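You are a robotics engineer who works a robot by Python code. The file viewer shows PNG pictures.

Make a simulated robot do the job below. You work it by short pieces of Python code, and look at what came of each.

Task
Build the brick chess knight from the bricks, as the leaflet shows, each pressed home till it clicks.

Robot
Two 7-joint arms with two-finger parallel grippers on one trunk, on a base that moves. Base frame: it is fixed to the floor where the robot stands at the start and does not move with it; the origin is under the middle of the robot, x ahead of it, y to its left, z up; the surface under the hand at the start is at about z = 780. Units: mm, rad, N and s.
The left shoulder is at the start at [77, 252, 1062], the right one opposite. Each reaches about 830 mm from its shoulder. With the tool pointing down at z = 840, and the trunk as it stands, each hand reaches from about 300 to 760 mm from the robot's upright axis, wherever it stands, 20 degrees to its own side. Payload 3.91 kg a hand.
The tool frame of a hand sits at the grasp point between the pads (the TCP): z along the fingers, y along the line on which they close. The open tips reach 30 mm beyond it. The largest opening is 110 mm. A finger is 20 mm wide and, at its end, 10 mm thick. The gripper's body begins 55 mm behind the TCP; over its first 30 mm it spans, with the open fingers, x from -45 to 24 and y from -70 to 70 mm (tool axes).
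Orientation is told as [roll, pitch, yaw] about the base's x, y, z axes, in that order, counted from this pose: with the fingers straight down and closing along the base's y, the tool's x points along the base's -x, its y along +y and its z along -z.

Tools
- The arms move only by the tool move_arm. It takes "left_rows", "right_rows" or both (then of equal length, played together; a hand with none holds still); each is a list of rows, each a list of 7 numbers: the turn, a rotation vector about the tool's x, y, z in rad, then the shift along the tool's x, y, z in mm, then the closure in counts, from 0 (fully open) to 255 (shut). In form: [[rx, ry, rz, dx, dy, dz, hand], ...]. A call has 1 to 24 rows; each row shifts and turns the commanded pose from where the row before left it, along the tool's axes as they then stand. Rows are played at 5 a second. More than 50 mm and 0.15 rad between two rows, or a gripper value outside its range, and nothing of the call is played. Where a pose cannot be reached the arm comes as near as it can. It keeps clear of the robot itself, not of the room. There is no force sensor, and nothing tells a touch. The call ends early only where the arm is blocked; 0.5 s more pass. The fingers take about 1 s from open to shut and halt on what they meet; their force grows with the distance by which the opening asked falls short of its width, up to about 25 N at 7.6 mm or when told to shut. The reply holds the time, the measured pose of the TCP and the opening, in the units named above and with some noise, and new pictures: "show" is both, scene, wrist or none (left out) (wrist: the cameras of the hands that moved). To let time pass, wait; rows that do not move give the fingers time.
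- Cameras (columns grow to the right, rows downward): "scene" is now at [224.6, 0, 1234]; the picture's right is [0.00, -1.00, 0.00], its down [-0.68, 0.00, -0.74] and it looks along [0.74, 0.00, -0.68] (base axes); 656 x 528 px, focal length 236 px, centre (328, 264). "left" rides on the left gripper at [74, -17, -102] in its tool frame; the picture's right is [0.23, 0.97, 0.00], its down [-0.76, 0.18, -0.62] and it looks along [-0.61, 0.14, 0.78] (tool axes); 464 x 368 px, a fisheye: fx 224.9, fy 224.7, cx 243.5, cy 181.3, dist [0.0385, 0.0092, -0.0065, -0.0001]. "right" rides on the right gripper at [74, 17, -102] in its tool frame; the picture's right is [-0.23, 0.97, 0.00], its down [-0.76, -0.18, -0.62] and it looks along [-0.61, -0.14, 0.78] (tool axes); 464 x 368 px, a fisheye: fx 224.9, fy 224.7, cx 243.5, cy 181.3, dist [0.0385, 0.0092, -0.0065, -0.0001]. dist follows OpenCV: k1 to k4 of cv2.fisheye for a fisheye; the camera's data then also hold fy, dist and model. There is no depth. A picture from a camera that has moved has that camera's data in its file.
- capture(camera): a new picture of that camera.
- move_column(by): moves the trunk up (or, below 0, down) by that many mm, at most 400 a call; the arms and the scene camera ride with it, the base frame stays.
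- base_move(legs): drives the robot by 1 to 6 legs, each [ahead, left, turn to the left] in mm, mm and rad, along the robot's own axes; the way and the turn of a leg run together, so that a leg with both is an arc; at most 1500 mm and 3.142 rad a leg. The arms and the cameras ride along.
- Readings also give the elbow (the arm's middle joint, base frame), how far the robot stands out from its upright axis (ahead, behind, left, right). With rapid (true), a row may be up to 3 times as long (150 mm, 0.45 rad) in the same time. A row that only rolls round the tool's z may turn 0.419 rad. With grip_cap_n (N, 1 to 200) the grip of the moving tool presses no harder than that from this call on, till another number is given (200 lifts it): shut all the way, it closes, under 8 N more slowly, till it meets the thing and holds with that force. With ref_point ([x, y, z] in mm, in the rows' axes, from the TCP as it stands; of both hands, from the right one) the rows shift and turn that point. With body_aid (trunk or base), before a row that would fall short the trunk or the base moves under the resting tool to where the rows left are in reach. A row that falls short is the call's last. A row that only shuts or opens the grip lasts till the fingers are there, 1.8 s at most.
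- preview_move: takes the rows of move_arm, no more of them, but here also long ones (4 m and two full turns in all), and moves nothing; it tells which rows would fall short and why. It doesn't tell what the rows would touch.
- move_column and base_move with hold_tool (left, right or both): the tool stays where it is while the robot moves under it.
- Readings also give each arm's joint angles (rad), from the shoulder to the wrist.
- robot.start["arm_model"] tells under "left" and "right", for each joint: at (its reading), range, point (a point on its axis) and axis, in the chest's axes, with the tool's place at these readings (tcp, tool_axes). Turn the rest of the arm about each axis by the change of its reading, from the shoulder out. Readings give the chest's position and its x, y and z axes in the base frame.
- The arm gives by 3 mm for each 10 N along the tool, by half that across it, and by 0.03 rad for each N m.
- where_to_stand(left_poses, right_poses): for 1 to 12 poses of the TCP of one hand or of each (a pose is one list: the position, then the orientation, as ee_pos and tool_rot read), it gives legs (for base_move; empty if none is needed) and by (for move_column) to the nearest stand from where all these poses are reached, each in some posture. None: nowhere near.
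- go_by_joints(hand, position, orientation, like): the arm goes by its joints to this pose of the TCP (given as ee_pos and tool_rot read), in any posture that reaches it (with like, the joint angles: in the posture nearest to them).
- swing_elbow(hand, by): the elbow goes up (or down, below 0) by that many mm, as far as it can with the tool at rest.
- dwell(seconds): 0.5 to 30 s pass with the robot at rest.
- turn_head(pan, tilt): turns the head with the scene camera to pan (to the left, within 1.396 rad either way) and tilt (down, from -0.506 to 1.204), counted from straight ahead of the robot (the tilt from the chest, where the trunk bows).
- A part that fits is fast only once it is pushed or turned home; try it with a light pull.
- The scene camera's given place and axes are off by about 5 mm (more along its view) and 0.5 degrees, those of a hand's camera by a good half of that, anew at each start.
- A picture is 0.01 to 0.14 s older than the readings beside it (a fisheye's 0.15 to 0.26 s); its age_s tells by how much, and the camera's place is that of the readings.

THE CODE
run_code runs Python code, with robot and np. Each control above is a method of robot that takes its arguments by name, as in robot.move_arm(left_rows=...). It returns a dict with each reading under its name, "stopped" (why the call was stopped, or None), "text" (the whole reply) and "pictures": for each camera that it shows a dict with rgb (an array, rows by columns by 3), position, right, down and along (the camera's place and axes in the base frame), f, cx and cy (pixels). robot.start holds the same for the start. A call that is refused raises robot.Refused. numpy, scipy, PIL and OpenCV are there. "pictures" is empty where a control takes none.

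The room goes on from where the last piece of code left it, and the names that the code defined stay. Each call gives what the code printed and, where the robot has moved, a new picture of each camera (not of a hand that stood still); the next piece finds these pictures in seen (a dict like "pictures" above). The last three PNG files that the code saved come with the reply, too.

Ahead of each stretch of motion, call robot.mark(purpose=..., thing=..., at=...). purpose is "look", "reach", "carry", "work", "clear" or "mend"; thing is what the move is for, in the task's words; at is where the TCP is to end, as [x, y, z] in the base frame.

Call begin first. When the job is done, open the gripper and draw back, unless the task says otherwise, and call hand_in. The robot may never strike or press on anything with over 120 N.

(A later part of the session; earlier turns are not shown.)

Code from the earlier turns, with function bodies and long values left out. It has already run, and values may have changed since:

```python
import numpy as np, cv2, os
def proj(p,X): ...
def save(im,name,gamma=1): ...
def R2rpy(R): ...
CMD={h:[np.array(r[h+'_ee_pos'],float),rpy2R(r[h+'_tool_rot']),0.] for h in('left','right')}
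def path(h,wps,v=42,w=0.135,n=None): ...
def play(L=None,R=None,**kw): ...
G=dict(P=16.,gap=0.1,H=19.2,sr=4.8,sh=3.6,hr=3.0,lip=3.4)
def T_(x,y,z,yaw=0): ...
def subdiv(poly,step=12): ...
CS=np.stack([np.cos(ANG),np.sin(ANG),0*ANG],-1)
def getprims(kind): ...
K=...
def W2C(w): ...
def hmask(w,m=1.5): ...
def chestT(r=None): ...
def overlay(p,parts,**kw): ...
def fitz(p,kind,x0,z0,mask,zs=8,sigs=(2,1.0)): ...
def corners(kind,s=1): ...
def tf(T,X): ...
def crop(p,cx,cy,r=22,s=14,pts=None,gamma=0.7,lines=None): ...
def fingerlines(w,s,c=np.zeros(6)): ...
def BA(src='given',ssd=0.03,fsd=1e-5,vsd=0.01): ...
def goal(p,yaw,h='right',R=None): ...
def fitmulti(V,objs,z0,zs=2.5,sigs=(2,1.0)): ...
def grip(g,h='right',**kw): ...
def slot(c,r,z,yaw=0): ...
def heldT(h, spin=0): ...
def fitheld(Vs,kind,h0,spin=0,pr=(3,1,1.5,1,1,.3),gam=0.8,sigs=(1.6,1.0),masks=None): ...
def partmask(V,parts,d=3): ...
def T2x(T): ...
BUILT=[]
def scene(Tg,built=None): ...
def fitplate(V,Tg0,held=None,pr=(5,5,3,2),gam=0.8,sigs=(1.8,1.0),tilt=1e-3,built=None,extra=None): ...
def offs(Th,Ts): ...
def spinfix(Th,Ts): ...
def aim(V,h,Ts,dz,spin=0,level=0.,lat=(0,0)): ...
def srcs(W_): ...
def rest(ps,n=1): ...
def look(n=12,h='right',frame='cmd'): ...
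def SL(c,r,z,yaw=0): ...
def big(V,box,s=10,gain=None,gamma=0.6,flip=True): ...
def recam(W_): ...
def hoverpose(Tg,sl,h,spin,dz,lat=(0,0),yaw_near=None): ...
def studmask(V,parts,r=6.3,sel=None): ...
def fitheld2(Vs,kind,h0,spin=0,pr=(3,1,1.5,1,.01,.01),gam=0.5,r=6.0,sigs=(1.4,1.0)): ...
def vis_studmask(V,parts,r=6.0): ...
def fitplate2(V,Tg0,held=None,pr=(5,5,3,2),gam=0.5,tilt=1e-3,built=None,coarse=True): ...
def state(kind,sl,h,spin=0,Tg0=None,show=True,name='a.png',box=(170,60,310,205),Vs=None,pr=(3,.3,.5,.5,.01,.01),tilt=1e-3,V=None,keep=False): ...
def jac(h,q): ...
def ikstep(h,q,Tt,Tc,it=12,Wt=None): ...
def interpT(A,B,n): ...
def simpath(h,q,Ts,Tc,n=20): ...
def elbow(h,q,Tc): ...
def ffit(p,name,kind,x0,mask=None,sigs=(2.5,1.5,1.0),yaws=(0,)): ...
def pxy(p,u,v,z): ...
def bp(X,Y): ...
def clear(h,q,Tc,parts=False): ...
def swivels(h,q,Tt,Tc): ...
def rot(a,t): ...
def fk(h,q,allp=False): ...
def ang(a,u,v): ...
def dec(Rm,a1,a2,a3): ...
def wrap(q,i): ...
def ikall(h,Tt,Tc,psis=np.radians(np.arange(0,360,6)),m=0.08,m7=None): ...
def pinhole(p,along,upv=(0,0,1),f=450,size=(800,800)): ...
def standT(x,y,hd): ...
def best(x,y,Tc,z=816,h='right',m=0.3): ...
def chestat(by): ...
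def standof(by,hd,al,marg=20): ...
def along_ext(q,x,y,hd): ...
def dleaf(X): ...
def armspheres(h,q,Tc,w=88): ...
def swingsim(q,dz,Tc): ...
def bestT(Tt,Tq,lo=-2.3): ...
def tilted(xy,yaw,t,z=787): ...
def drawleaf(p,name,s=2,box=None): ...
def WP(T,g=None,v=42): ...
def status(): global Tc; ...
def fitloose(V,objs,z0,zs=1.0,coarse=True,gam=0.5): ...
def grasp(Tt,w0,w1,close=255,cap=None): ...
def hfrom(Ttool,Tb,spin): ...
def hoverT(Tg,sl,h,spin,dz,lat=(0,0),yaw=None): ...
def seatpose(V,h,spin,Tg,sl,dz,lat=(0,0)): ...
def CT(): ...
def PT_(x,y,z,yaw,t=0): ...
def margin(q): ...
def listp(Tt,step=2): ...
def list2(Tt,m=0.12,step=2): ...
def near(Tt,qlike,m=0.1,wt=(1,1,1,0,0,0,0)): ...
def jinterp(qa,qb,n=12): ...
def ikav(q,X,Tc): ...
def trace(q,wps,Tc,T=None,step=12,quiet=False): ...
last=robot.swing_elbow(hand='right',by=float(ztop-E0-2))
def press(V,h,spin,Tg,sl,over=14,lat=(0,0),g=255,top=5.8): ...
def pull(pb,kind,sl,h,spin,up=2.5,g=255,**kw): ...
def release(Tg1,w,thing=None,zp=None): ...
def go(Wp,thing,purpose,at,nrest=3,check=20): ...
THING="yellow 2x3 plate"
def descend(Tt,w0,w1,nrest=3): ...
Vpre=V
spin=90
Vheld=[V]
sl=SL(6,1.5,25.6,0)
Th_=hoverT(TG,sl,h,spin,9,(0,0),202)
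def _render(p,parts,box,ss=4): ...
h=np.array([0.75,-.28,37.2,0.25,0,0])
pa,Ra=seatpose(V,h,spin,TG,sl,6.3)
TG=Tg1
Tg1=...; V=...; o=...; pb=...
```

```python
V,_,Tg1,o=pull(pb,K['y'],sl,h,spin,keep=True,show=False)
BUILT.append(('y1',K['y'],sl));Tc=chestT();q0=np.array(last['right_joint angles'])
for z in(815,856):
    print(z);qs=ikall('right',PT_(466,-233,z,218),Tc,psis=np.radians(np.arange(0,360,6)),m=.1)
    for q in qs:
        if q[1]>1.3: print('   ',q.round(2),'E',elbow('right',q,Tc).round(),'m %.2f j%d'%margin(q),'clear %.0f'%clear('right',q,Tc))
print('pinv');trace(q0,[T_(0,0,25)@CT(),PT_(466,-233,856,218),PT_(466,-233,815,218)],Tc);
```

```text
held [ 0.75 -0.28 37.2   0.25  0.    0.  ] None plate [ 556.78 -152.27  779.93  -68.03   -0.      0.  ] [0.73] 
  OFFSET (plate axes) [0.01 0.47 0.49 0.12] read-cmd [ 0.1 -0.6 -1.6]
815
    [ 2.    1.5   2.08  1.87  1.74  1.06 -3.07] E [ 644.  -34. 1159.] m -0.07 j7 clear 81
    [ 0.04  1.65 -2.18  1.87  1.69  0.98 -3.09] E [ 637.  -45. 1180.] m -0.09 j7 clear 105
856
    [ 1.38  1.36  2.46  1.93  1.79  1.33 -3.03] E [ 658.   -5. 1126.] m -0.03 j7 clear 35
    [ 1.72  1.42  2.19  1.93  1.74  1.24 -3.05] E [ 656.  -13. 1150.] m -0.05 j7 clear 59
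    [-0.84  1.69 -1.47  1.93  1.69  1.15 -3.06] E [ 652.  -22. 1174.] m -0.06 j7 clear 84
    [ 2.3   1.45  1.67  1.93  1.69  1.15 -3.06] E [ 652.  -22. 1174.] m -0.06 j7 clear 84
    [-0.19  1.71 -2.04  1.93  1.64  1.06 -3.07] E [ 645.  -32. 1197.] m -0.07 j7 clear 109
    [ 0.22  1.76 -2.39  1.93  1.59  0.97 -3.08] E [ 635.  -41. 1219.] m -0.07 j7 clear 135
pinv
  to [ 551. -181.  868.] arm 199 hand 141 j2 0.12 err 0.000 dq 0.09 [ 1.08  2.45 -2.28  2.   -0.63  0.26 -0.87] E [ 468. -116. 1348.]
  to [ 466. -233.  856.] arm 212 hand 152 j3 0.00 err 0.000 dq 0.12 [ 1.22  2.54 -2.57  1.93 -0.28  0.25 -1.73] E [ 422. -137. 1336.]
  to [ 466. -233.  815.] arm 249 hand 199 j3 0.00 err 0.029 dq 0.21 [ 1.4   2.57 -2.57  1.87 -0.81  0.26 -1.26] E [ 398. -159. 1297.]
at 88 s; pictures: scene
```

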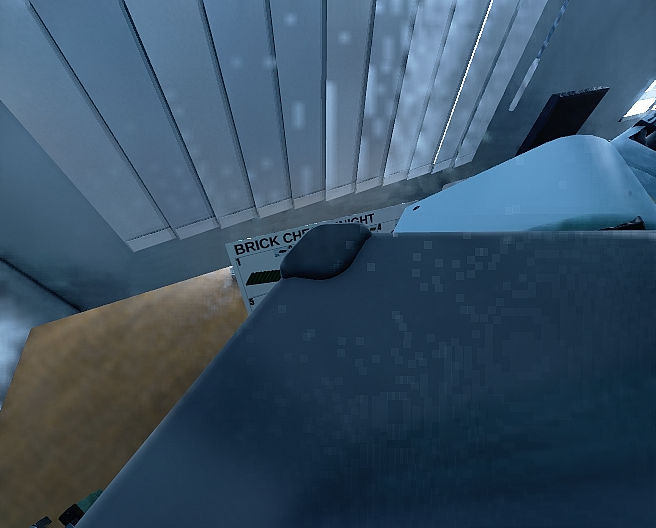

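```python
for mid in ([PT_(560,-180,872,160),PT_(545,-190,872,100),PT_(500,-215,868,60)],[PT_(575,-170,872,150),PT_(560,-180,872,90),PT_(510,-205,868,50)],[PT_(545,-185,872,140),PT_(510,-205,868,75)]):
    print('--');q=trace(q0,[T_(0,0,18)@CT()]+mid+[PT_(466,-233,856,38),PT_(466,-233,815,38)],Tc)
    q=trace(q,[PT_(466,-233,850,38),PT_(580,-170,862,22),PT_(580,-170,840,22)],Tc)
```

```text
--
  to [ 551. -181.  861.] arm 198 hand 140 j2 0.14 err 0.000 dq 0.09 [ 1.1   2.43 -2.3   1.99 -0.63  0.25 -0.87] E [ 471. -119. 1343.]
  to [ 560. -180.  872.] arm 200 hand 135 j2 0.15 err 0.000 dq 0.12 [ 0.95  2.37 -2.26  1.99 -0.13  0.24 -0.57] E [ 501.  -97. 1353.]
  to [ 545. -190.  872.] arm 201 hand 136 j2 0.20 err 0.000 dq 0.06 [ 0.86  2.31 -2.31  1.99  0.47  0.27 -0.11] E [ 524.  -85. 1351.]
  to [ 500. -215.  868.] arm 184 hand 173 j3 0.16 err 0.000 dq 0.11 [ 0.39  1.96 -2.37  1.97  1.41  0.74 -0.21] E [ 619.  -39. 1281.]
  to [ 466. -233.  856.] arm 124 hand 216 j3 0.22 err 0.000 dq 0.08 [ 0.08  1.74 -2.27  1.93  1.61  1.01  0.07] E [ 640.  -37. 1210.]
  to [ 466. -233.  815.] arm 107 hand 210 j3 0.30 err 0.000 dq 0.03 [ 0.11  1.65 -2.25  1.87  1.68  0.97  0.05] E [ 636.  -46. 1182.]
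  to [ 466. -233.  850.] arm 115 hand 216 j3 0.30 err 0.000 dq 0.04 [ 0.08  1.72 -2.27  1.92  1.62  1.    0.06] E [ 639.  -39. 1206.]
  to [ 580. -170.  862.] arm 130 hand 122 j3 0.33 err 0.000 dq 0.08 [ 0.05  2.04 -1.89  1.97  1.37  0.64  0.69] E [ 644.   10. 1295.]
  to [ 580. -170.  840.] arm 130 hand 117 j2 0.55 err 0.000 dq 0.03 [ 0.08  1.99 -1.88  1.94  1.41  0.61  0.66] E [ 645.    0. 1279.]
--
  to [ 551. -181.  861.] arm 198 hand 140 j2 0.14 err 0.000 dq 0.09 [ 1.1   2.43 -2.3   1.99 -0.63  0.25 -0.87] E [ 471. -119. 1343.]
  to [ 575. -170.  872.] arm 186 hand 123 j2 0.16 err 0.000 dq 0.12 [ 0.89  2.34 -2.2   1.99 -0.05  0.24 -0.42] E [ 517.  -88. 1354.]
  to [ 560. -180.  872.] arm 187 hand 124 j2 0.23 err 0.000 dq 0.03 [ 0.82  2.3  -2.25  1.99  0.43  0.26  0.15] E [ 532.  -78. 1352.]
  to [ 510. -205.  868.] arm 203 hand 169 j3 0.19 err 0.000 dq 0.11 [ 0.53  2.06 -2.37  1.99  1.31  0.59  0.02] E [ 598.  -48. 1309.]
  to [ 466. -233.  856.] arm 140 hand 202 j3 0.13 err 0.000 dq 0.09 [ 0.28  1.77 -2.44  1.93  1.57  0.95  0.07] E [ 633.  -44. 1224.]
  to [ 466. -233.  815.] arm 108 hand 210 j3 0.20 err 0.000 dq 0.08 [ 0.14  1.65 -2.27  1.87  1.68  0.97  0.05] E [ 636.  -46. 1182.]
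  to [ 466. -233.  850.] arm 116 hand 216 j3 0.28 err 0.000 dq 0.04 [ 0.09  1.72 -2.27  1.92  1.62  1.    0.06] E [ 639.  -39. 1206.]
  to [ 580. -170.  862.] arm 131 hand 122 j3 0.32 err 0.000 dq 0.08 [ 0.06  2.04 -1.89  1.97  1.36  0.64  0.69] E [ 643.   10. 1295.]
  to [ 580. -170.  840.] arm 130 hand 117 j2 0.55 err 0.000 dq 0.03 [ 0.08  1.99 -1.88  1.94  1.41  0.61  0.66] E [ 644.   -0. 1280.]
--
  to [ 551. -181.  861.] arm 198 hand 140 j2 0.14 err 0.000 dq 0.09 [ 1.1   2.43 -2.3   1.99 -0.63  0.25 -0.87] E [ 471. -119. 1343.]
  to [ 545. -185.  872.] arm 201 hand 138 j2 0.15 err 0.000 dq 0.12 [ 0.96  2.39 -2.3   2.   -0.05  0.23 -0.34] E [ 496.  -99. 1354.]
  to [ 510. -205.  868.] arm 212 hand 147 j3 0.14 err 0.000 dq 0.07 [ 1.05  2.43 -2.43  1.99  0.01  0.23  0.65] E [ 473. -113. 1350.]
  to [ 466. -233.  856.] arm 244 hand 209 j3 0.00 err 0.002 dq 0.08 [ 1.21  2.53 -2.57  1.93 -0.26  0.25  1.4 ] E [ 423. -137. 1336.]
  to [ 466. -233.  815.] arm 249 hand 203 j3 0.00 err 0.029 dq 0.21 [ 1.4   2.56 -2.57  1.87 -0.81  0.26  1.88] E [ 399. -159. 1297.]
  to [ 466. -233.  850.] arm 249 hand 209 j3 0.00 err 0.000 dq 0.13 [ 1.26  2.56 -2.56  1.92 -0.45  0.26  1.56] E [ 412. -142. 1330.]
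  to [ 580. -170.  862.] arm 181 hand 122 j3 0.02 err 0.000 dq 0.09 [ 0.95  2.33 -2.21  1.97 -0.24  0.23  2.  ] E [ 513.  -97. 1344.]
  to [ 580. -170.  840.] arm 174 hand 117 j2 0.26 err 0.000 dq 0.03 [ 1.01  2.28 -2.26  1.94 -0.24  0.2   2.  ] E [ 521. -104. 1326.]
at 88 s; pictures: none, as the robot has not moved
```

```python
qa=trace(q0,[T_(0,0,35)@CT()],Tc)
qb=near(PT_(466,-233,875,38),np.array([-0.25,1.75,-2.0,0,0,0,0]));print(qb.round(2));jinterp(qa,qb)
for mid in ([PT_(590,-170,868,165),PT_(600,-165,868,115),PT_(560,-180,868,75),PT_(510,-210,864,50)],[PT_(580,-175,866,165),PT_(580,-175,866,110),PT_(540,-195,864,70)]):
    print('--');q=trace(q0,[T_(0,0,18)@CT()]+mid+[PT_(466,-233,856,38),PT_(466,-233,815,38)],Tc)
```

```text
to [ 551. -181.  878.] arm 201 hand 142 j2 0.09 err 0.000 dq 0.09 [ 1.07  2.47 -2.26  2.01 -0.63  0.29 -0.88] E [ 463. -113. 1356.]
[-0.33  1.73 -1.96  1.95  1.62  1.12  0.08]
[[ 551  538  526  515  506  499  494  490  486  483  479  474  466]
 [-181 -176 -169 -160 -151 -144 -139 -139 -144 -155 -174 -200 -233]
 [ 878  884  889  892  893  892  889  884  878  872  868  868  875]
 [   0   13   26   39   51   60   66   68   65   57   44   25    0]
 [ 146  141  136  130  125  122  123  130  144  151  136  119  107]
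 [   0    7   12   17   21   24   25   25   23   20   15    8    0]]
--
  to [ 551. -181.  861.] arm 198 hand 140 j2 0.14 err 0.000 dq 0.09 [ 1.1   2.43 -2.3   1.99 -0.63  0.25 -0.87] E [ 471. -119. 1343.]
  to [ 590. -170.  868.] arm 180 hand 119 j2 0.16 err 0.000 dq 0.12 [ 0.92  2.33 -2.17  1.96 -0.21  0.26 -0.51] E [ 518.  -91. 1348.]
  to [ 600. -165.  868.] arm 172 hand 118 j2 0.24 err 0.000 dq 0.04 [ 0.78  2.26 -2.12  1.95  0.21  0.26  0.02] E [ 547.  -71. 1347.]
  to [ 560. -180.  868.] arm 174 hand 133 j2 0.29 err 0.000 dq 0.03 [ 0.81  2.28 -2.25  1.99  0.51  0.26  0.34] E [ 538.  -77. 1348.]
  to [ 510. -210.  864.] arm 205 hand 174 j3 0.12 err 0.000 dq 0.11 [ 0.72  2.15 -2.45  1.97  1.14  0.47  0.12] E [ 568.  -70. 1323.]
  to [ 466. -233.  856.] arm 150 hand 204 j3 0.02 err 0.000 dq 0.15 [ 0.4   1.8  -2.52  1.93  1.55  0.91  0.07] E [ 627.  -49. 1234.]
  to [ 466. -233.  815.] arm 109 hand 210 j3 0.11 err 0.000 dq 0.08 [ 0.17  1.65 -2.3   1.87  1.68  0.96  0.05] E [ 635.  -47. 1183.]
--
  to [ 551. -181.  861.] arm 198 hand 140 j2 0.14 err 0.000 dq 0.09 [ 1.1   2.43 -2.3   1.99 -0.63  0.25 -0.87] E [ 471. -119. 1343.]
  to [ 580. -175.  866.] arm 187 hand 125 j2 0.16 err 0.000 dq 0.12 [ 0.95  2.34 -2.21  1.96 -0.2   0.25 -0.54] E [ 512.  -96. 1347.]
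  to [ 580. -175.  866.] arm 187 hand 125 j2 0.23 err 0.000 dq 0.04 [ 0.83  2.28 -2.2   1.96  0.26  0.25  0.01] E [ 536.  -80. 1346.]
  to [ 540. -195.  864.] arm 189 hand 146 j3 0.23 err 0.000 dq 0.11 [ 0.78  2.22 -2.34  1.97  0.85  0.33  0.07] E [ 551.  -75. 1338.]
  to [ 466. -233.  856.] arm 143 hand 191 j3 0.08 err 0.000 dq 0.11 [ 0.32  1.78 -2.46  1.93  1.56  0.94  0.07] E [ 631.  -45. 1227.]
  to [ 466. -233.  815.] arm 108 hand 210 j3 0.17 err 0.000 dq 0.08 [ 0.14  1.65 -2.27  1.87  1.68  0.97  0.05] E [ 636.  -46. 1183.]
at 88 s; pictures: none, as the robot has not moved
```

```python
ZP=777.9
p0=release(Tg1,56);TG=T_(556.8,-152.2,ZP,-68.0)
play(R=path('right',[(p0+[0,0,14],None,None),(p0+[-2,0,36],None,W2C(62))]),quiet=True)
def gbj(T,like,thing,at):
    global last
    robot.mark(purpose="reach",thing=thing,at=[float(v) for v in at])
    last=robot.go_by_joints(hand='right',position=[float(v) for v in T[:3,3]],orientation=[float(v) for v in R2rpy(T[:3,:3])],like=[float(v) for v in like])
    CMD['right'][0]=T[:3,3].copy();CMD['right'][1]=T[:3,:3].copy();print(last['t'],last['stopped'],last['right_ee_pos'],np.degrees(last['right_tool_rot']).round(1),last['right_joint angles']);status()
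Tt=PT_(466,-233,862,38);qb=near(Tt,np.array([-0.25,1.75,-2.0,0,0,0,0]));jinterp(np.array(last['right_joint angles']),qb)
gbj(Tt,qb,THING,[466,-233,815])
last=robot.dwell(seconds=0.5)
V=look();x,ims=fitloose(V,[(K['y'],[466,-233,-52])],777.8,zs=.5);save(ims[0],'a.png')
```

```text
[[ 547  533  520  509  500  493  488  485  484  482  479  474  466]
 [-182 -177 -170 -160 -151 -142 -137 -135 -140 -152 -171 -199 -233]
 [ 874  879  884  887  888  888  885  879  872  865  859  857  862]
 [   0   13   28   42   55   65   71   73   70   61   46   26    0]
 [ 147  143  137  131  125  121  121  126  139  157  141  125  111]
 [   0    7   13   18   23   25   27   27   25   21   15    8    0]]
93.5 None [465.6, -233.4, 861.7] [-0.1  0.1 37.7] [-0.162, 1.716, -2.084, 1.929, 1.628, 1.065, 0.075]
clear arm 113 hand 227 chest [143.1, 271.1, 1183.4] Lelbow along 630 fk-read [0.3 0.8 0.7]
outline [[468.1, -233.8, -52.1]] | studs z 778.00(0.47) [[468.07, -233.95, -52.05]] [0.59]
at 94 s; pictures: scene, right, a.png
```

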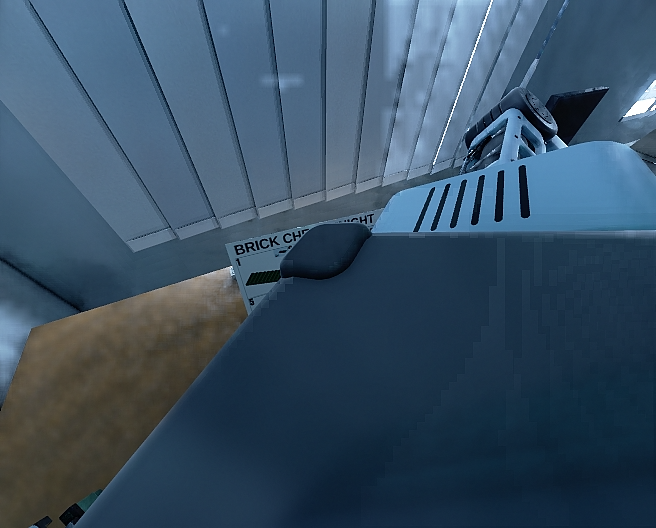

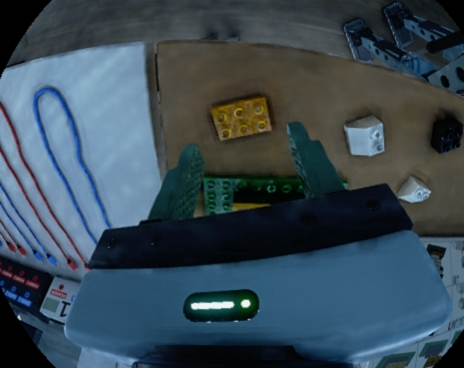

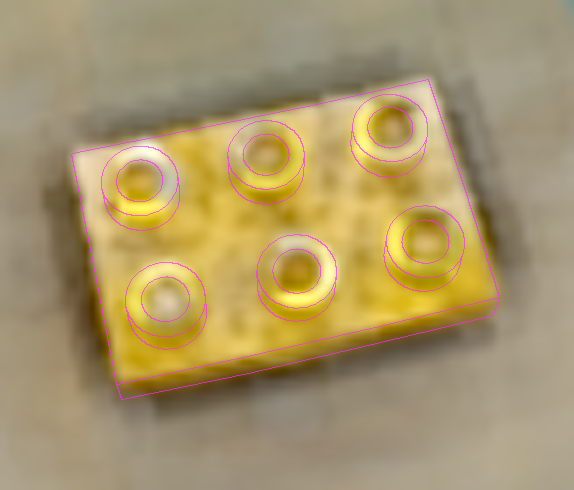

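```python
Tg,xg,sd,q=fitplate2(V,TG,None);print('green plate',xg.round(2),q)
zt=0.5*(x[0]+xg[2]);print(zt)
x,ims=fitloose(V,[(K['y'],x[1:4])],zt,zs=.01)
Tb=T_(x[1],x[2],zt,x[3]);Tt=PT_(x[1],x[2],zt+37.0,x[3]+90)
grasp(Tt,58,54);status()
V=look();Vheld=[V];spin=90
def fity(Vs,z,spin,x0=0.):
    h=np.array([x0,-.28,z,.25,0,0]);pr=(3,.2,.01,.3,.01,.01)
    b,sd2,q2=fitheld(Vs,K['y'],h,spin,pr=pr,gam=.7,masks=[hmask(W_['w'],m=.5) for W_ in Vs],sigs=(2.2,1.4,1.0));a,sd,q=fitheld2(Vs,K['y'],b,spin,pr=pr,gam=.6,sigs=(1.0,))
    print('studs',a[:4].round(2),q,' outline',b[:4].round(2),q2);h[0]=(a[0]+b[0])/2;return h
h=fity([V],37.0,spin)
save(overlay(V,[('H',K['y'],V['tool']@heldT(h,spin))],s=6,box=(185,105,305,180)),'a.png')
```

```text
green plate [ 559.82 -151.15  774.53  -67.64    0.     -0.  ] [0.66]
776.2663040939453
outline [[468.7, -233.3, -52.0]] | studs z 776.27(0.01) [[468.7, -233.69, -52.2]] [0.58]
right t 96.4 pos [ 468.7 -233.   812.6] err [ 0.   0.7 -0.7] rpy [ 0.1 -0.1 37.8] rerr [ 0.13  0.02 -0.04] w 46.9 q [-0.122, 1.634, -2.023, 1.85, 1.693, 0.984, 0.07]
clear arm 101 hand 208 chest [143.1, 271.1, 1183.4] Lelbow along 630 fk-read [ 1.  -0.1  0.6]
studs [ 0.74 -0.45 37.    0.41] [0.61]  outline [ 0.52 -0.43 37.    0.34] [0.65]
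at 96 s; pictures: scene, right, a.png
```

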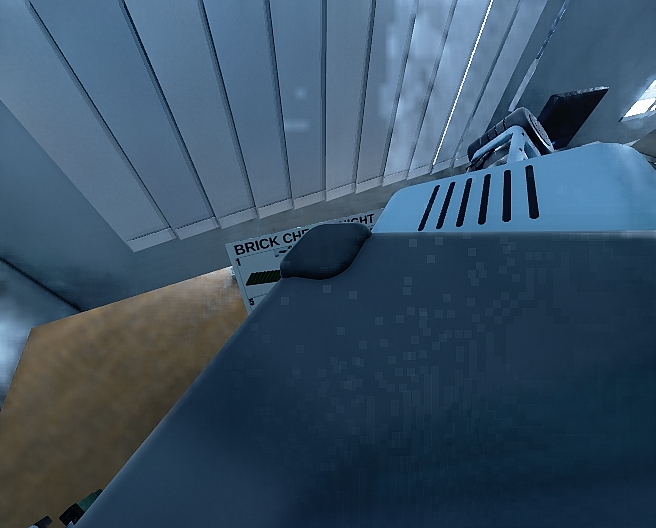

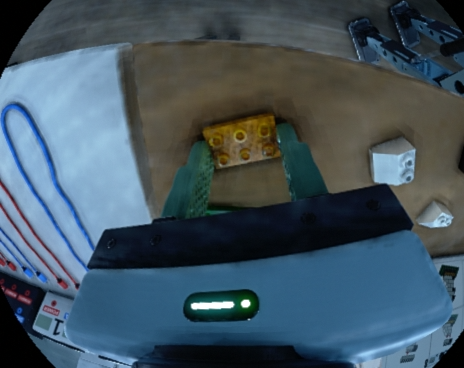

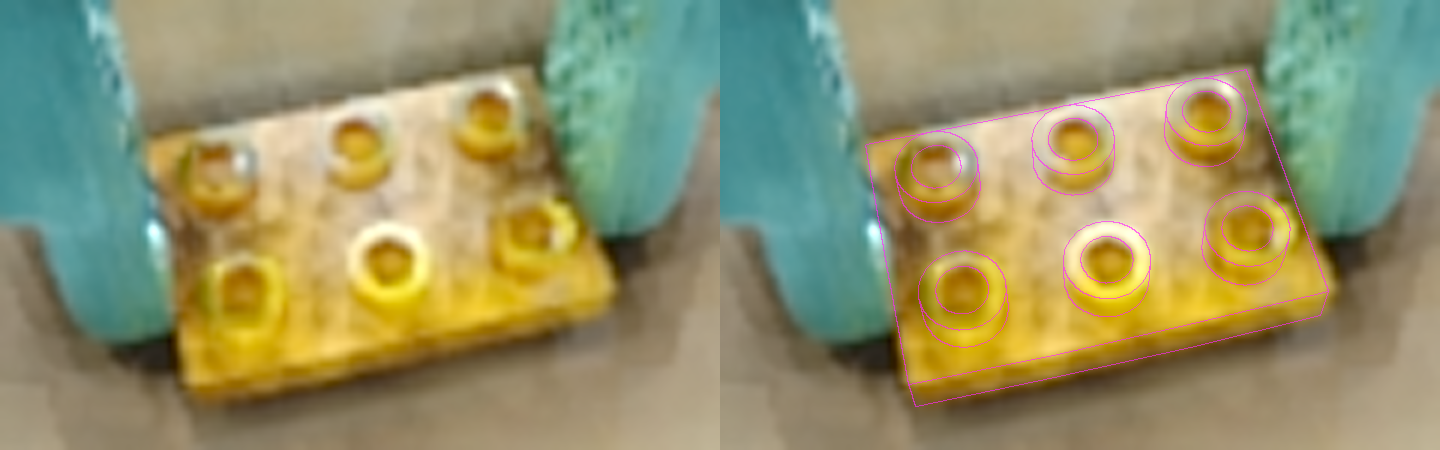

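```python
for gam in(.5,.8,1.1):
    a,sd,q=fitheld2([V],K['y'],h,spin,pr=(3,.3,3,.5,.01,.01),gam=gam);b,sd2,q2=fitheld([V],K['y'],h,spin,pr=(3,.3,3,.5,.01,.01),gam=gam,masks=[hmask(V['w'],m=.5)]);print(a[:4].round(2),sd[:3].round(2),q,b[:4].round(2),sd2[:3].round(2),q2)
def corner_crop(W_): return np.hstack([crop(W_,*proj(W_,tf(W_['tool'],[16,s*24,31])),r=9,s=30) for s in(-1,1)])
save(np.vstack([corner_crop(Vpre),corner_crop(V)]),'a.png')
```

```text
[ 1.01 -0.38 36.75  0.52] [0.43 0.14 0.84] [0.63] [ 1.31 -0.27 35.6   0.24] [0.27 0.1  0.49] [0.63]
[ 1.1  -0.35 36.41  0.46] [0.43 0.13 0.83] [0.6] [ 1.19 -0.28 35.8   0.27] [0.24 0.09 0.41] [0.66]
[ 1.31 -0.28 35.91  0.48] [0.45 0.14 0.87] [0.57] [ 1.3  -0.25 35.62  0.27] [0.25 0.09 0.46] [0.68]
at 96 s; pictures: a.png
```

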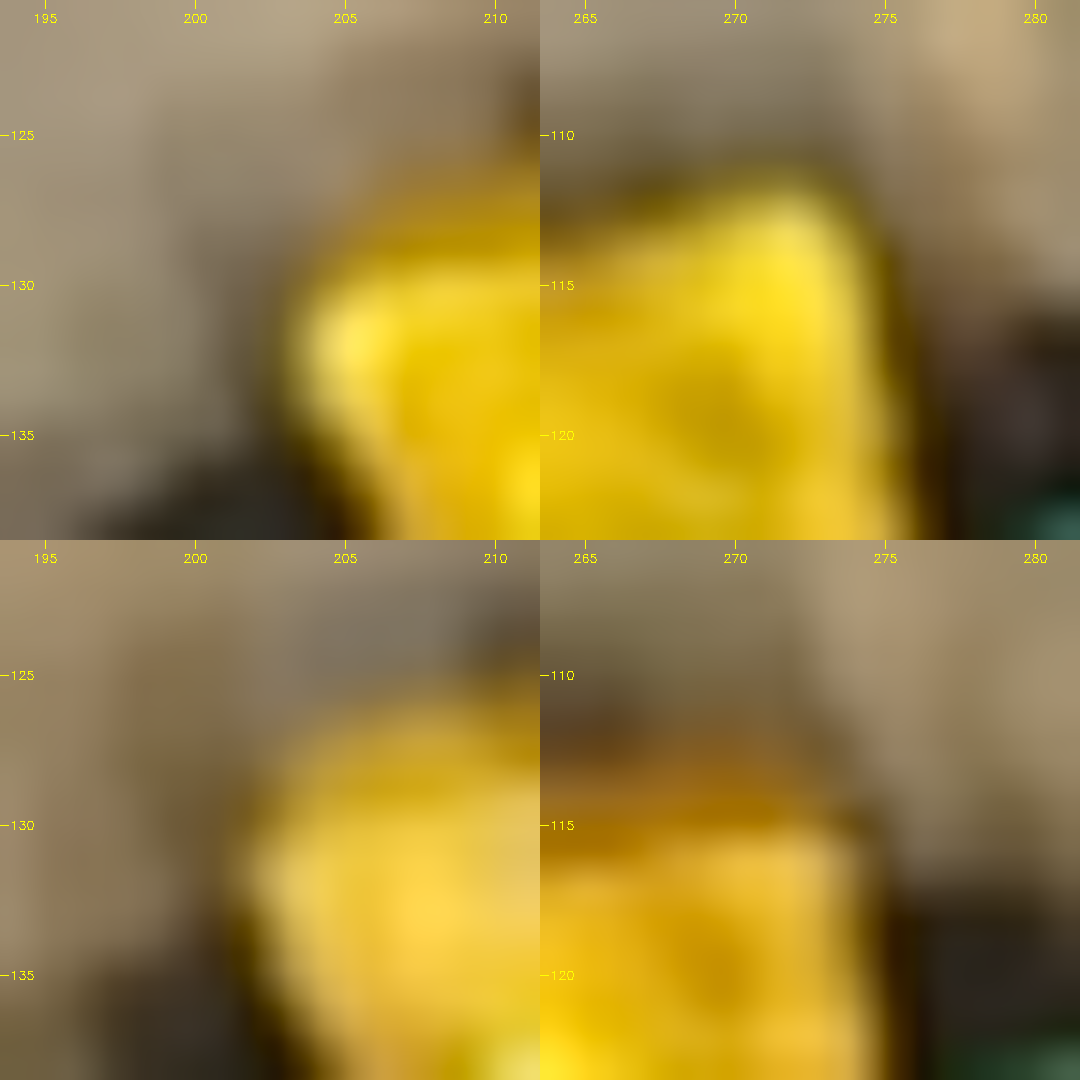

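```python
h=np.array([1.1,-.3,36.2,.3,0,0]);sl=SL(6,3.5,25.6,0);TG=T_(558,-151.5,777.3,-68)
Th_=hoverT(TG,sl,h,spin,8.5,(0,4),22)
ok=go([(T_(0,0,18)@CT(),255,20),(PT_(490,-220,860,35),255,32),(T_(-3,0,13)@Th_,255,32),(Th_,255,8)],THING,"carry",Th_[:3,3]-[0,0,9])
V,_,Tg1,o=state(K['y'],sl,h,spin,keep=True,box=(170,50,310,205))
Vheld.append(V);fity(Vheld,36.2,spin,1.1)
b,sd2,q2=fitheld([V],K['y'],h,spin,pr=(3,.3,3,.5,.01,.01),gam=.8,masks=[hmask(V['w'],m=.5)]);print(b.round(2))
```

```text
sim worst clear 103 margin 0.52 err 0.000 dq 0.06 q6min 0.69 [-0.13  1.99 -1.75  1.95  1.46  0.69  0.68]
right t 98.9 pos [ 586.1 -165.3  847.7] err [-0.3  0.3  0.1] rpy [ 0.  -0.1 21.9] rerr [ 0.02 -0.05  0.19] w 46.9 q [-0.169, 1.993, -1.723, 1.951, 1.464, 0.709, 0.675]
clear arm 114 hand 113 chest [143.1, 271.1, 1183.1] Lelbow along 630 fk-read [0.7 0.1 1.2]
held [ 1.1 -0.3 36.2  0.3  0.   0. ] None plate [ 558.44 -152.33  775.83  -68.28    0.      0.  ] [0.63] 
  OFFSET (plate axes) [-1.03  4.02  9.97  0.28] read-cmd [-0.3  0.3  0.1]
studs [ 1.17 -0.35 36.2   0.17] [0.61, 0.63]  outline [ 1.01 -0.32 36.2   0.12] [0.66, 0.64]
[ 1.22 -0.27 35.75 -0.14 -0.   -0.  ]
at 99 s; pictures: scene, right, a.png
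```

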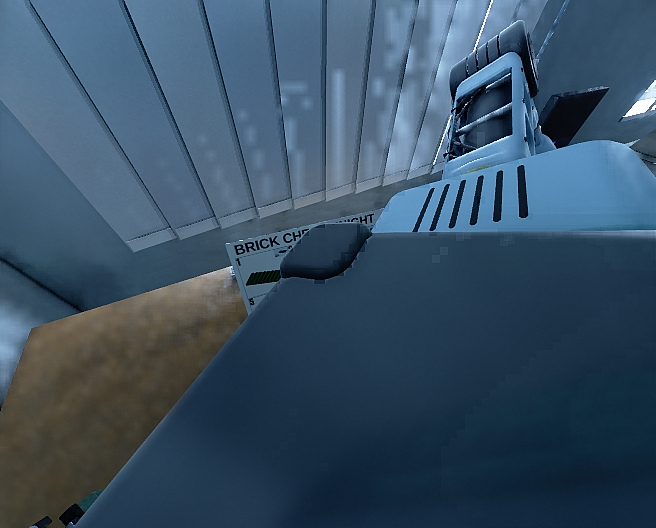

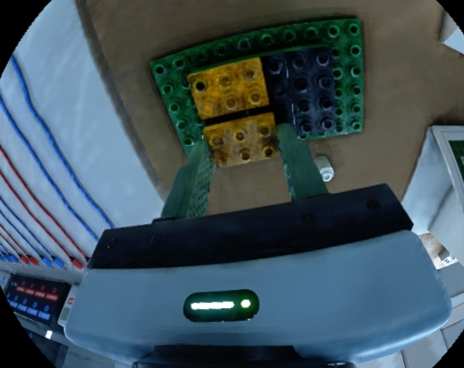

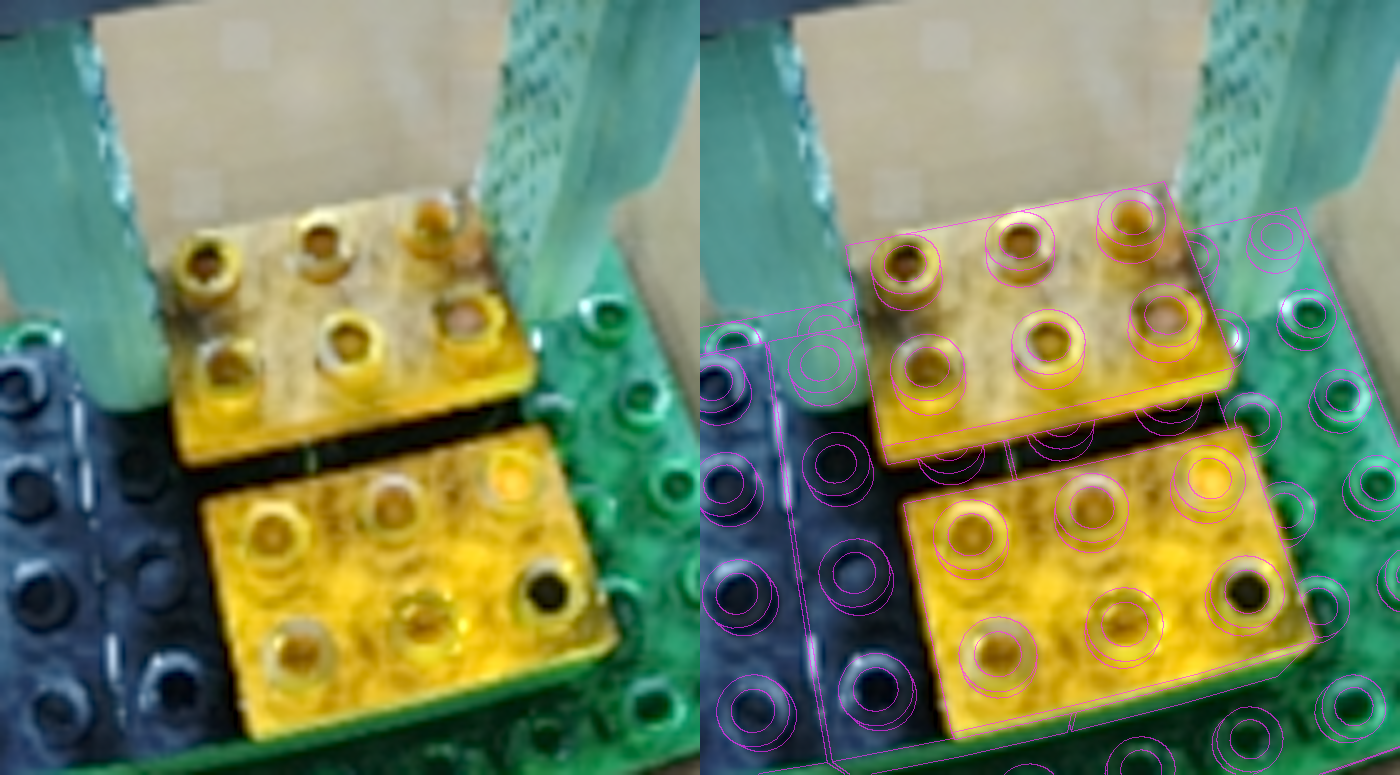

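```python
h=np.array([0.88,-.3,36.6,.2,0,0]);TG=Tg1;ZP=776.0
def closein(kind,sl,h,spin,V,lat,dz=5.8,**kw):
    pa,Ra=seatpose(V,h,spin,TG,sl,dz,lat)
    play(R=rest(path('right',[(pa,Ra,255,4)]),3),quiet=True)
    return state(kind,sl,h,spin,**kw)
V,_,Tg1,o=closein(K['y'],sl,h,spin,V,(0,1.2),keep=True,show=False);TG=Tg1;ZP=TG[2,3]
if abs(o[0])<1.2 and abs(o[1]-1.2)<1.2:
    pb=press(V,h,spin,TG,sl,12,(0,0.1),top=5.5)
    V,h1,Tg1,o=state(K['y'],sl,h,spin,keep=True,box=(170,50,310,205))
```

```text
held [ 0.88 -0.3  36.6   0.2   0.    0.  ] None plate [ 557.25 -152.69  776.41  -68.04    0.      0.  ] [0.59] 
  OFFSET (plate axes) [ 0.18  2.33  5.22 -0.24] read-cmd [ 0.4 -0.7  1.1]
right t 102.1 pos [ 582.1 -167.9  840.2] err [ 0.2  0.4 13.6] rpy [-0.1 -0.1 21.9] rerr [-0.06 -0.15  0.13] w 46.9 q [-0.161, 1.96, -1.724, 1.934, 1.487, 0.702, 0.651]
held [ 0.88 -0.3  36.6   0.2   0.    0.  ] None plate [ 557.88 -153.46  763.84  -68.36    0.      0.  ] [0.6] 
  OFFSET (plate axes) [-1.04 -0.07  0.57  0.32] read-cmd [ 0.2  0.4 13.6]
at 102 s; pictures: scene, right, a.png
```

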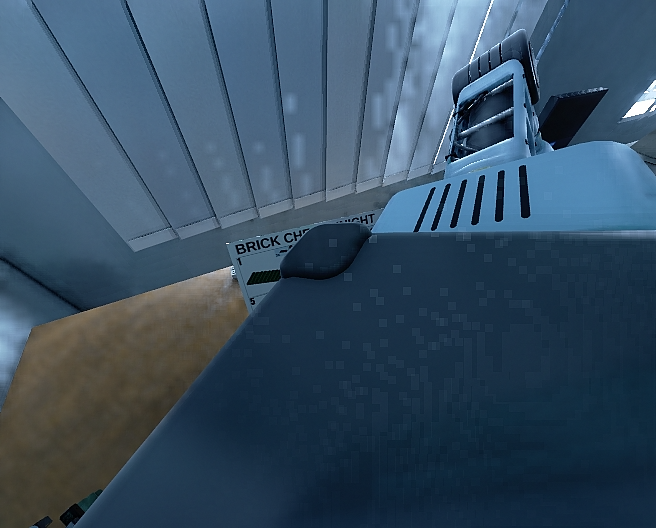

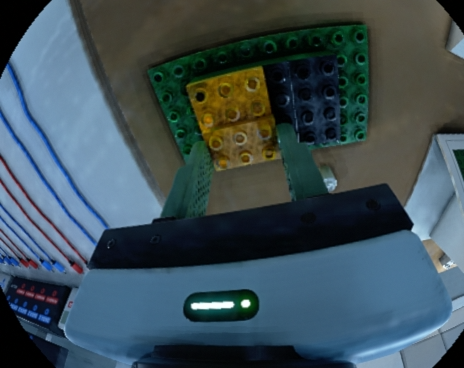

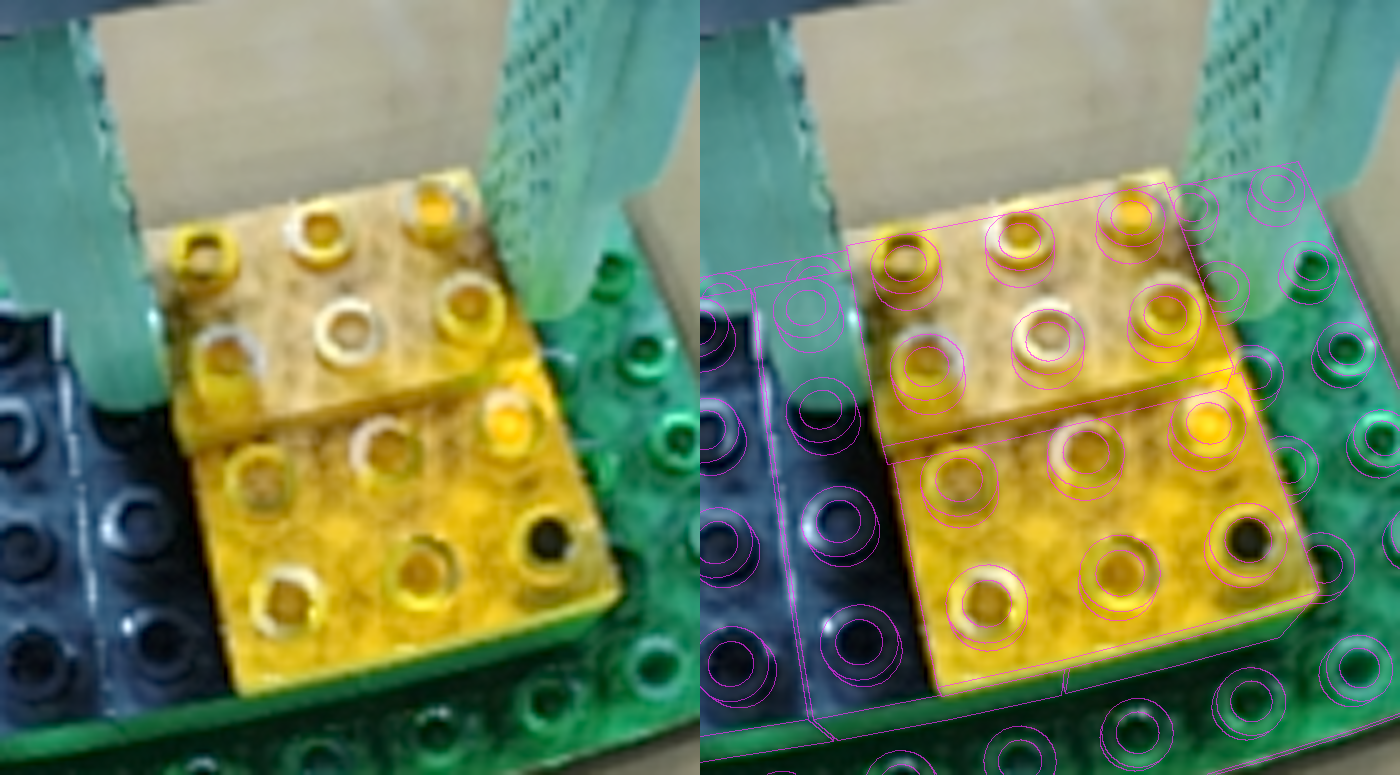

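```python
import inspect
V=look()
print(V['cmd'][:3,3].round(2),V['read'][:3,3].round(2),last.get('right_opening'),[k for k in last.keys()])
save(big(V,(170,60,320,215),s=6),'a.png')
H_=('H',K['y'],V['tool']@heldT(h,spin))
save(overlay(V,scene(TG)+[H_],s=5,box=(170,60,320,215)),'b.png')
save(big(V,(0,0,464,368),s=2),'c.png')
print(h,spin,pb,CMD['right'])
```

```text
[ 581.87 -168.32  826.61] [ 582.1 -167.9  840.2] None ['stopped', 'text', 't', 'left_ee_pos', 'left_tool_rot', 'left_gripper_width', 'left_joint angles', 'left_elbow', 'right_ee_pos', 'right_tool_rot', 'right_gripper_width', 'right_joint angles', 'right_elbow', "right joints allow a turn about the tool's z of", 'trunk travel left (down, up)', 'robot x, y, heading', 'stands out', 'chest position', 'chest axes', 'head pan, tilt', 'pictures']
[ 0.88 -0.3  36.6   0.2   0.    0.  ] 90 [ 581.86722771 -168.32253762  838.61038249] [array([ 581.86722858, -168.32253562,  826.61038249]), array([[-0.9287471 , -0.37071394,  0.00000014],
       [-0.37071394,  0.9287471 ,  0.00000033],
       [-0.00000026,  0.00000026, -1.        ]]), 255.0]
at 102 s; pictures: a.png, b.png, c.png
```

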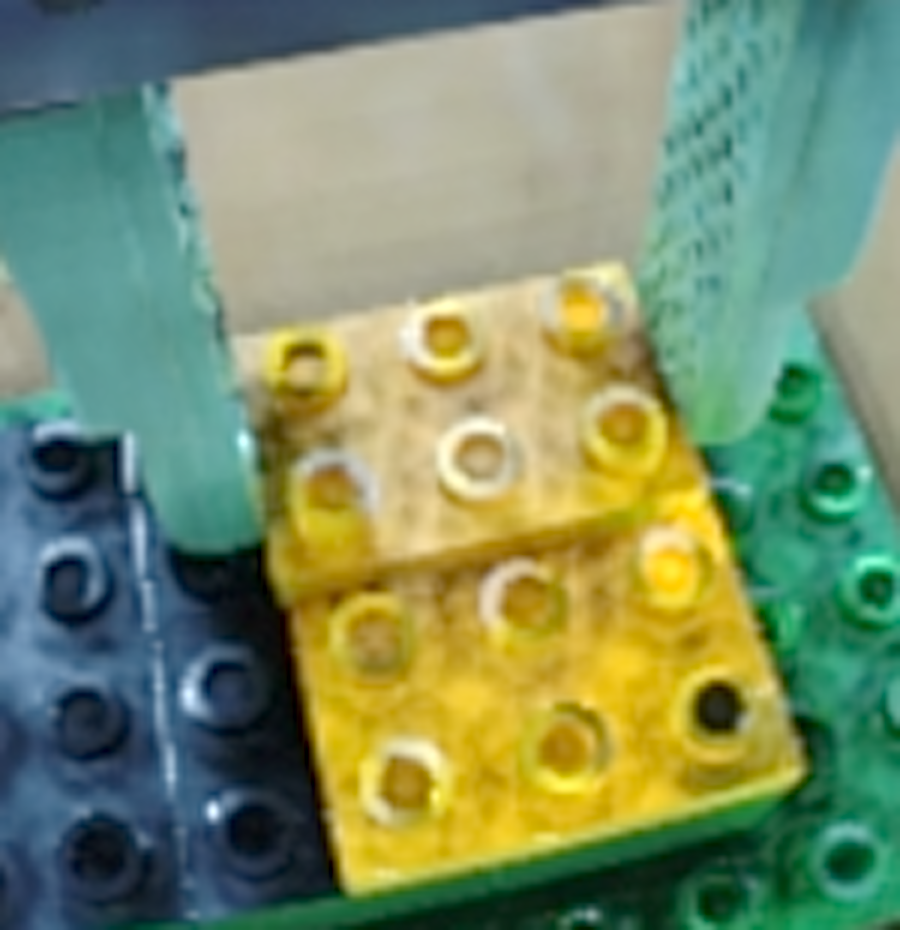

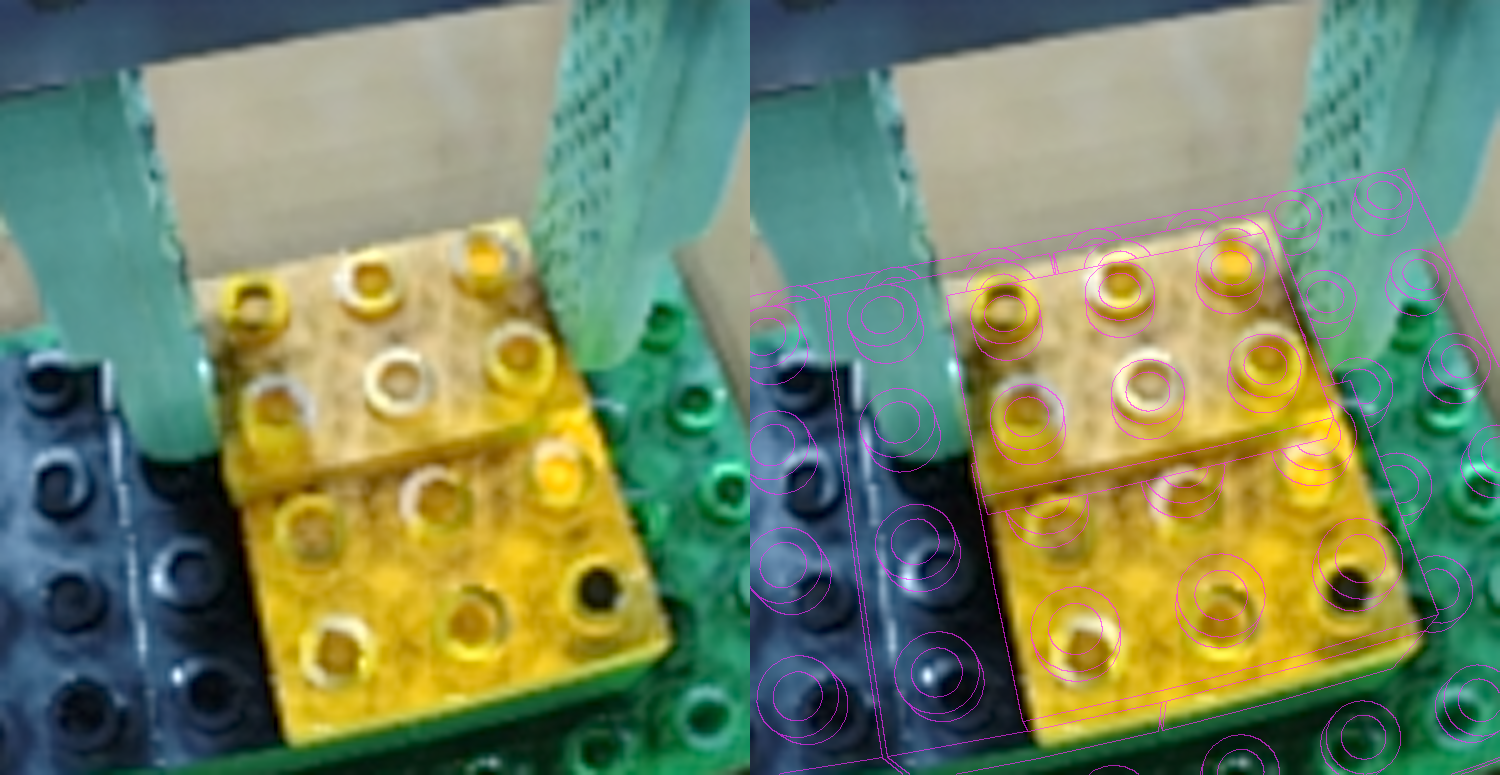

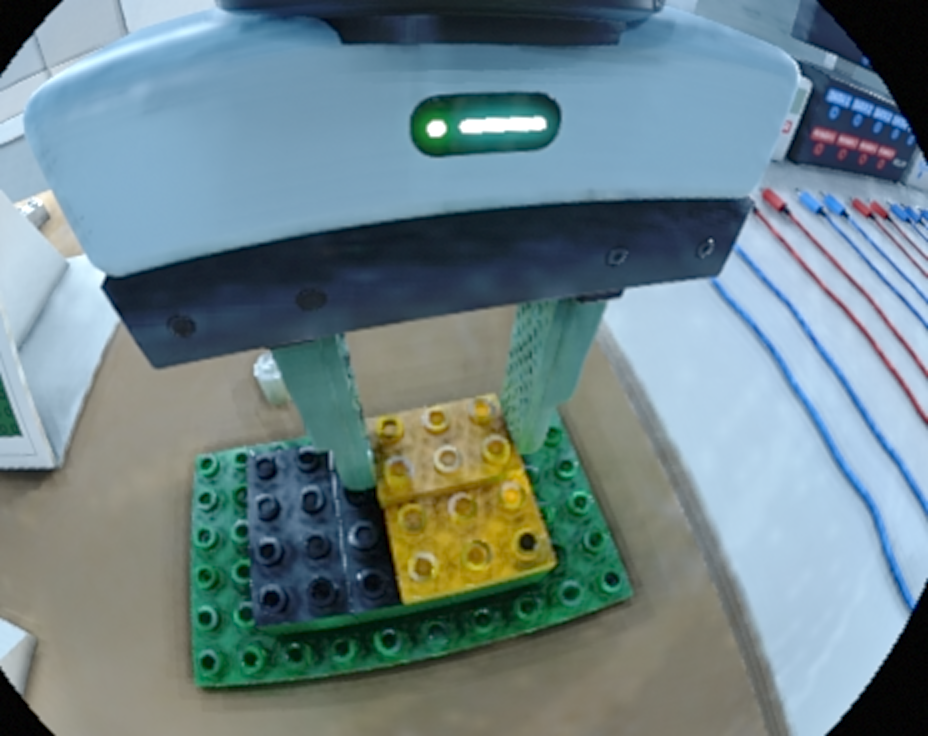

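```python
V=look(24)
Vp=V
h1=np.array([0.88,-0.3,34.0,0.2,0,0])
for pr in [(3,1,3,1,.01,.01),(3,1,3,1,4,4),(.3,.3,3,.5,.01,.01)]:
    hh,sd,q=fitheld2([V],K['y'],h1,spin,pr=pr,gam=.5)
    hb,sdb,qb=fitheld([V],K['y'],hh,spin,pr=pr,gam=.7,masks=[hmask(V['w'],m=.5)],sigs=(1.4,1.0))
    print(pr,'studs',hh.round(2),sd.round(2),q,'outline',hb.round(2),sdb.round(2),qb)
    for h_ in (hh,hb):
        V_,h2,Tg,op=state(K['y'],sl,h_,spin,V=V,keep=True,name='a.png')
```

```text
(3, 1, 3, 1, 0.01, 0.01) studs [ 1.99 -0.33 32.03  0.07 -0.   -0.  ] [0.39 0.13 0.75 0.33 0.01 0.01] [0.62] outline [ 1.79 -0.35 31.98  0.2  -0.   -0.  ] [0.31 0.11 0.61 0.26 0.01 0.01] [0.53]
held [ 1.99 -0.33 32.03  0.07 -0.   -0.  ] None plate [ 557.88 -153.46  763.86  -68.36    0.      0.  ] [0.6] 
  OFFSET (plate axes) [-1.01 -1.17  5.12  0.19] read-cmd [ 0.2  0.4 13.6]
held [ 1.79 -0.35 31.98  0.2  -0.   -0.  ] None plate [ 557.89 -153.46  763.85  -68.36    0.      0.  ] [0.6] 
  OFFSET (plate axes) [-0.99 -0.98  5.18  0.32] read-cmd [ 0.2  0.4 13.6]
(3, 1, 3, 1, 4, 4) studs [ 1.43 -0.21 32.23  0.41 -2.2  -0.87] [0.47 0.23 0.69 0.43 1.02 0.99] [0.64] outline [ 0.99 -0.42 33.    0.44 -1.68 -0.38] [0.35 0.19 0.59 0.36 0.64 0.82] [0.54]
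held [ 1.43 -0.21 32.23  0.41 -2.2  -0.87] None plate [ 557.88 -153.46  763.85  -68.36    0.      0.  ] [0.6] 
  OFFSET (plate axes) [-1.13 -0.61  4.94  0.54] read-cmd [ 0.2  0.4 13.6]
held [ 0.99 -0.42 33.    0.44 -1.68 -0.38] None plate [ 557.88 -153.46  763.85  -68.36    0.      0.  ] [0.6] 
  OFFSET (plate axes) [-0.92 -0.17  4.16  0.57] read-cmd [ 0.2  0.4 13.6]
(0.3, 0.3, 3, 0.5, 0.01, 0.01) studs [ 1.14 -0.47 33.47  0.18 -0.   -0.  ] [0.24 0.11 0.47 0.3  0.01 0.01] [0.62] outline [ 1.4  -0.44 32.7   0.12 -0.   -0.  ] [0.2  0.09 0.4  0.22 0.01 0.01] [0.53]
held [ 1.14 -0.47 33.47  0.18 -0.   -0.  ] None plate [ 557.88 -153.46  763.85  -68.36    0.      0.  ] [0.6] 
  OFFSET (plate axes) [-0.87 -0.32  3.7   0.3 ] read-cmd [ 0.2  0.4 13.6]
held [ 1.4  -0.44 32.7   0.12 -0.   -0.  ] None plate [ 557.89 -153.46  763.85  -68.36    0.      0.  ] [0.6] 
  OFFSET (plate axes) [-0.9  -0.59  4.47  0.24] read-cmd [ 0.2  0.4 13.6]
at 102 s; pictures: a.png
```

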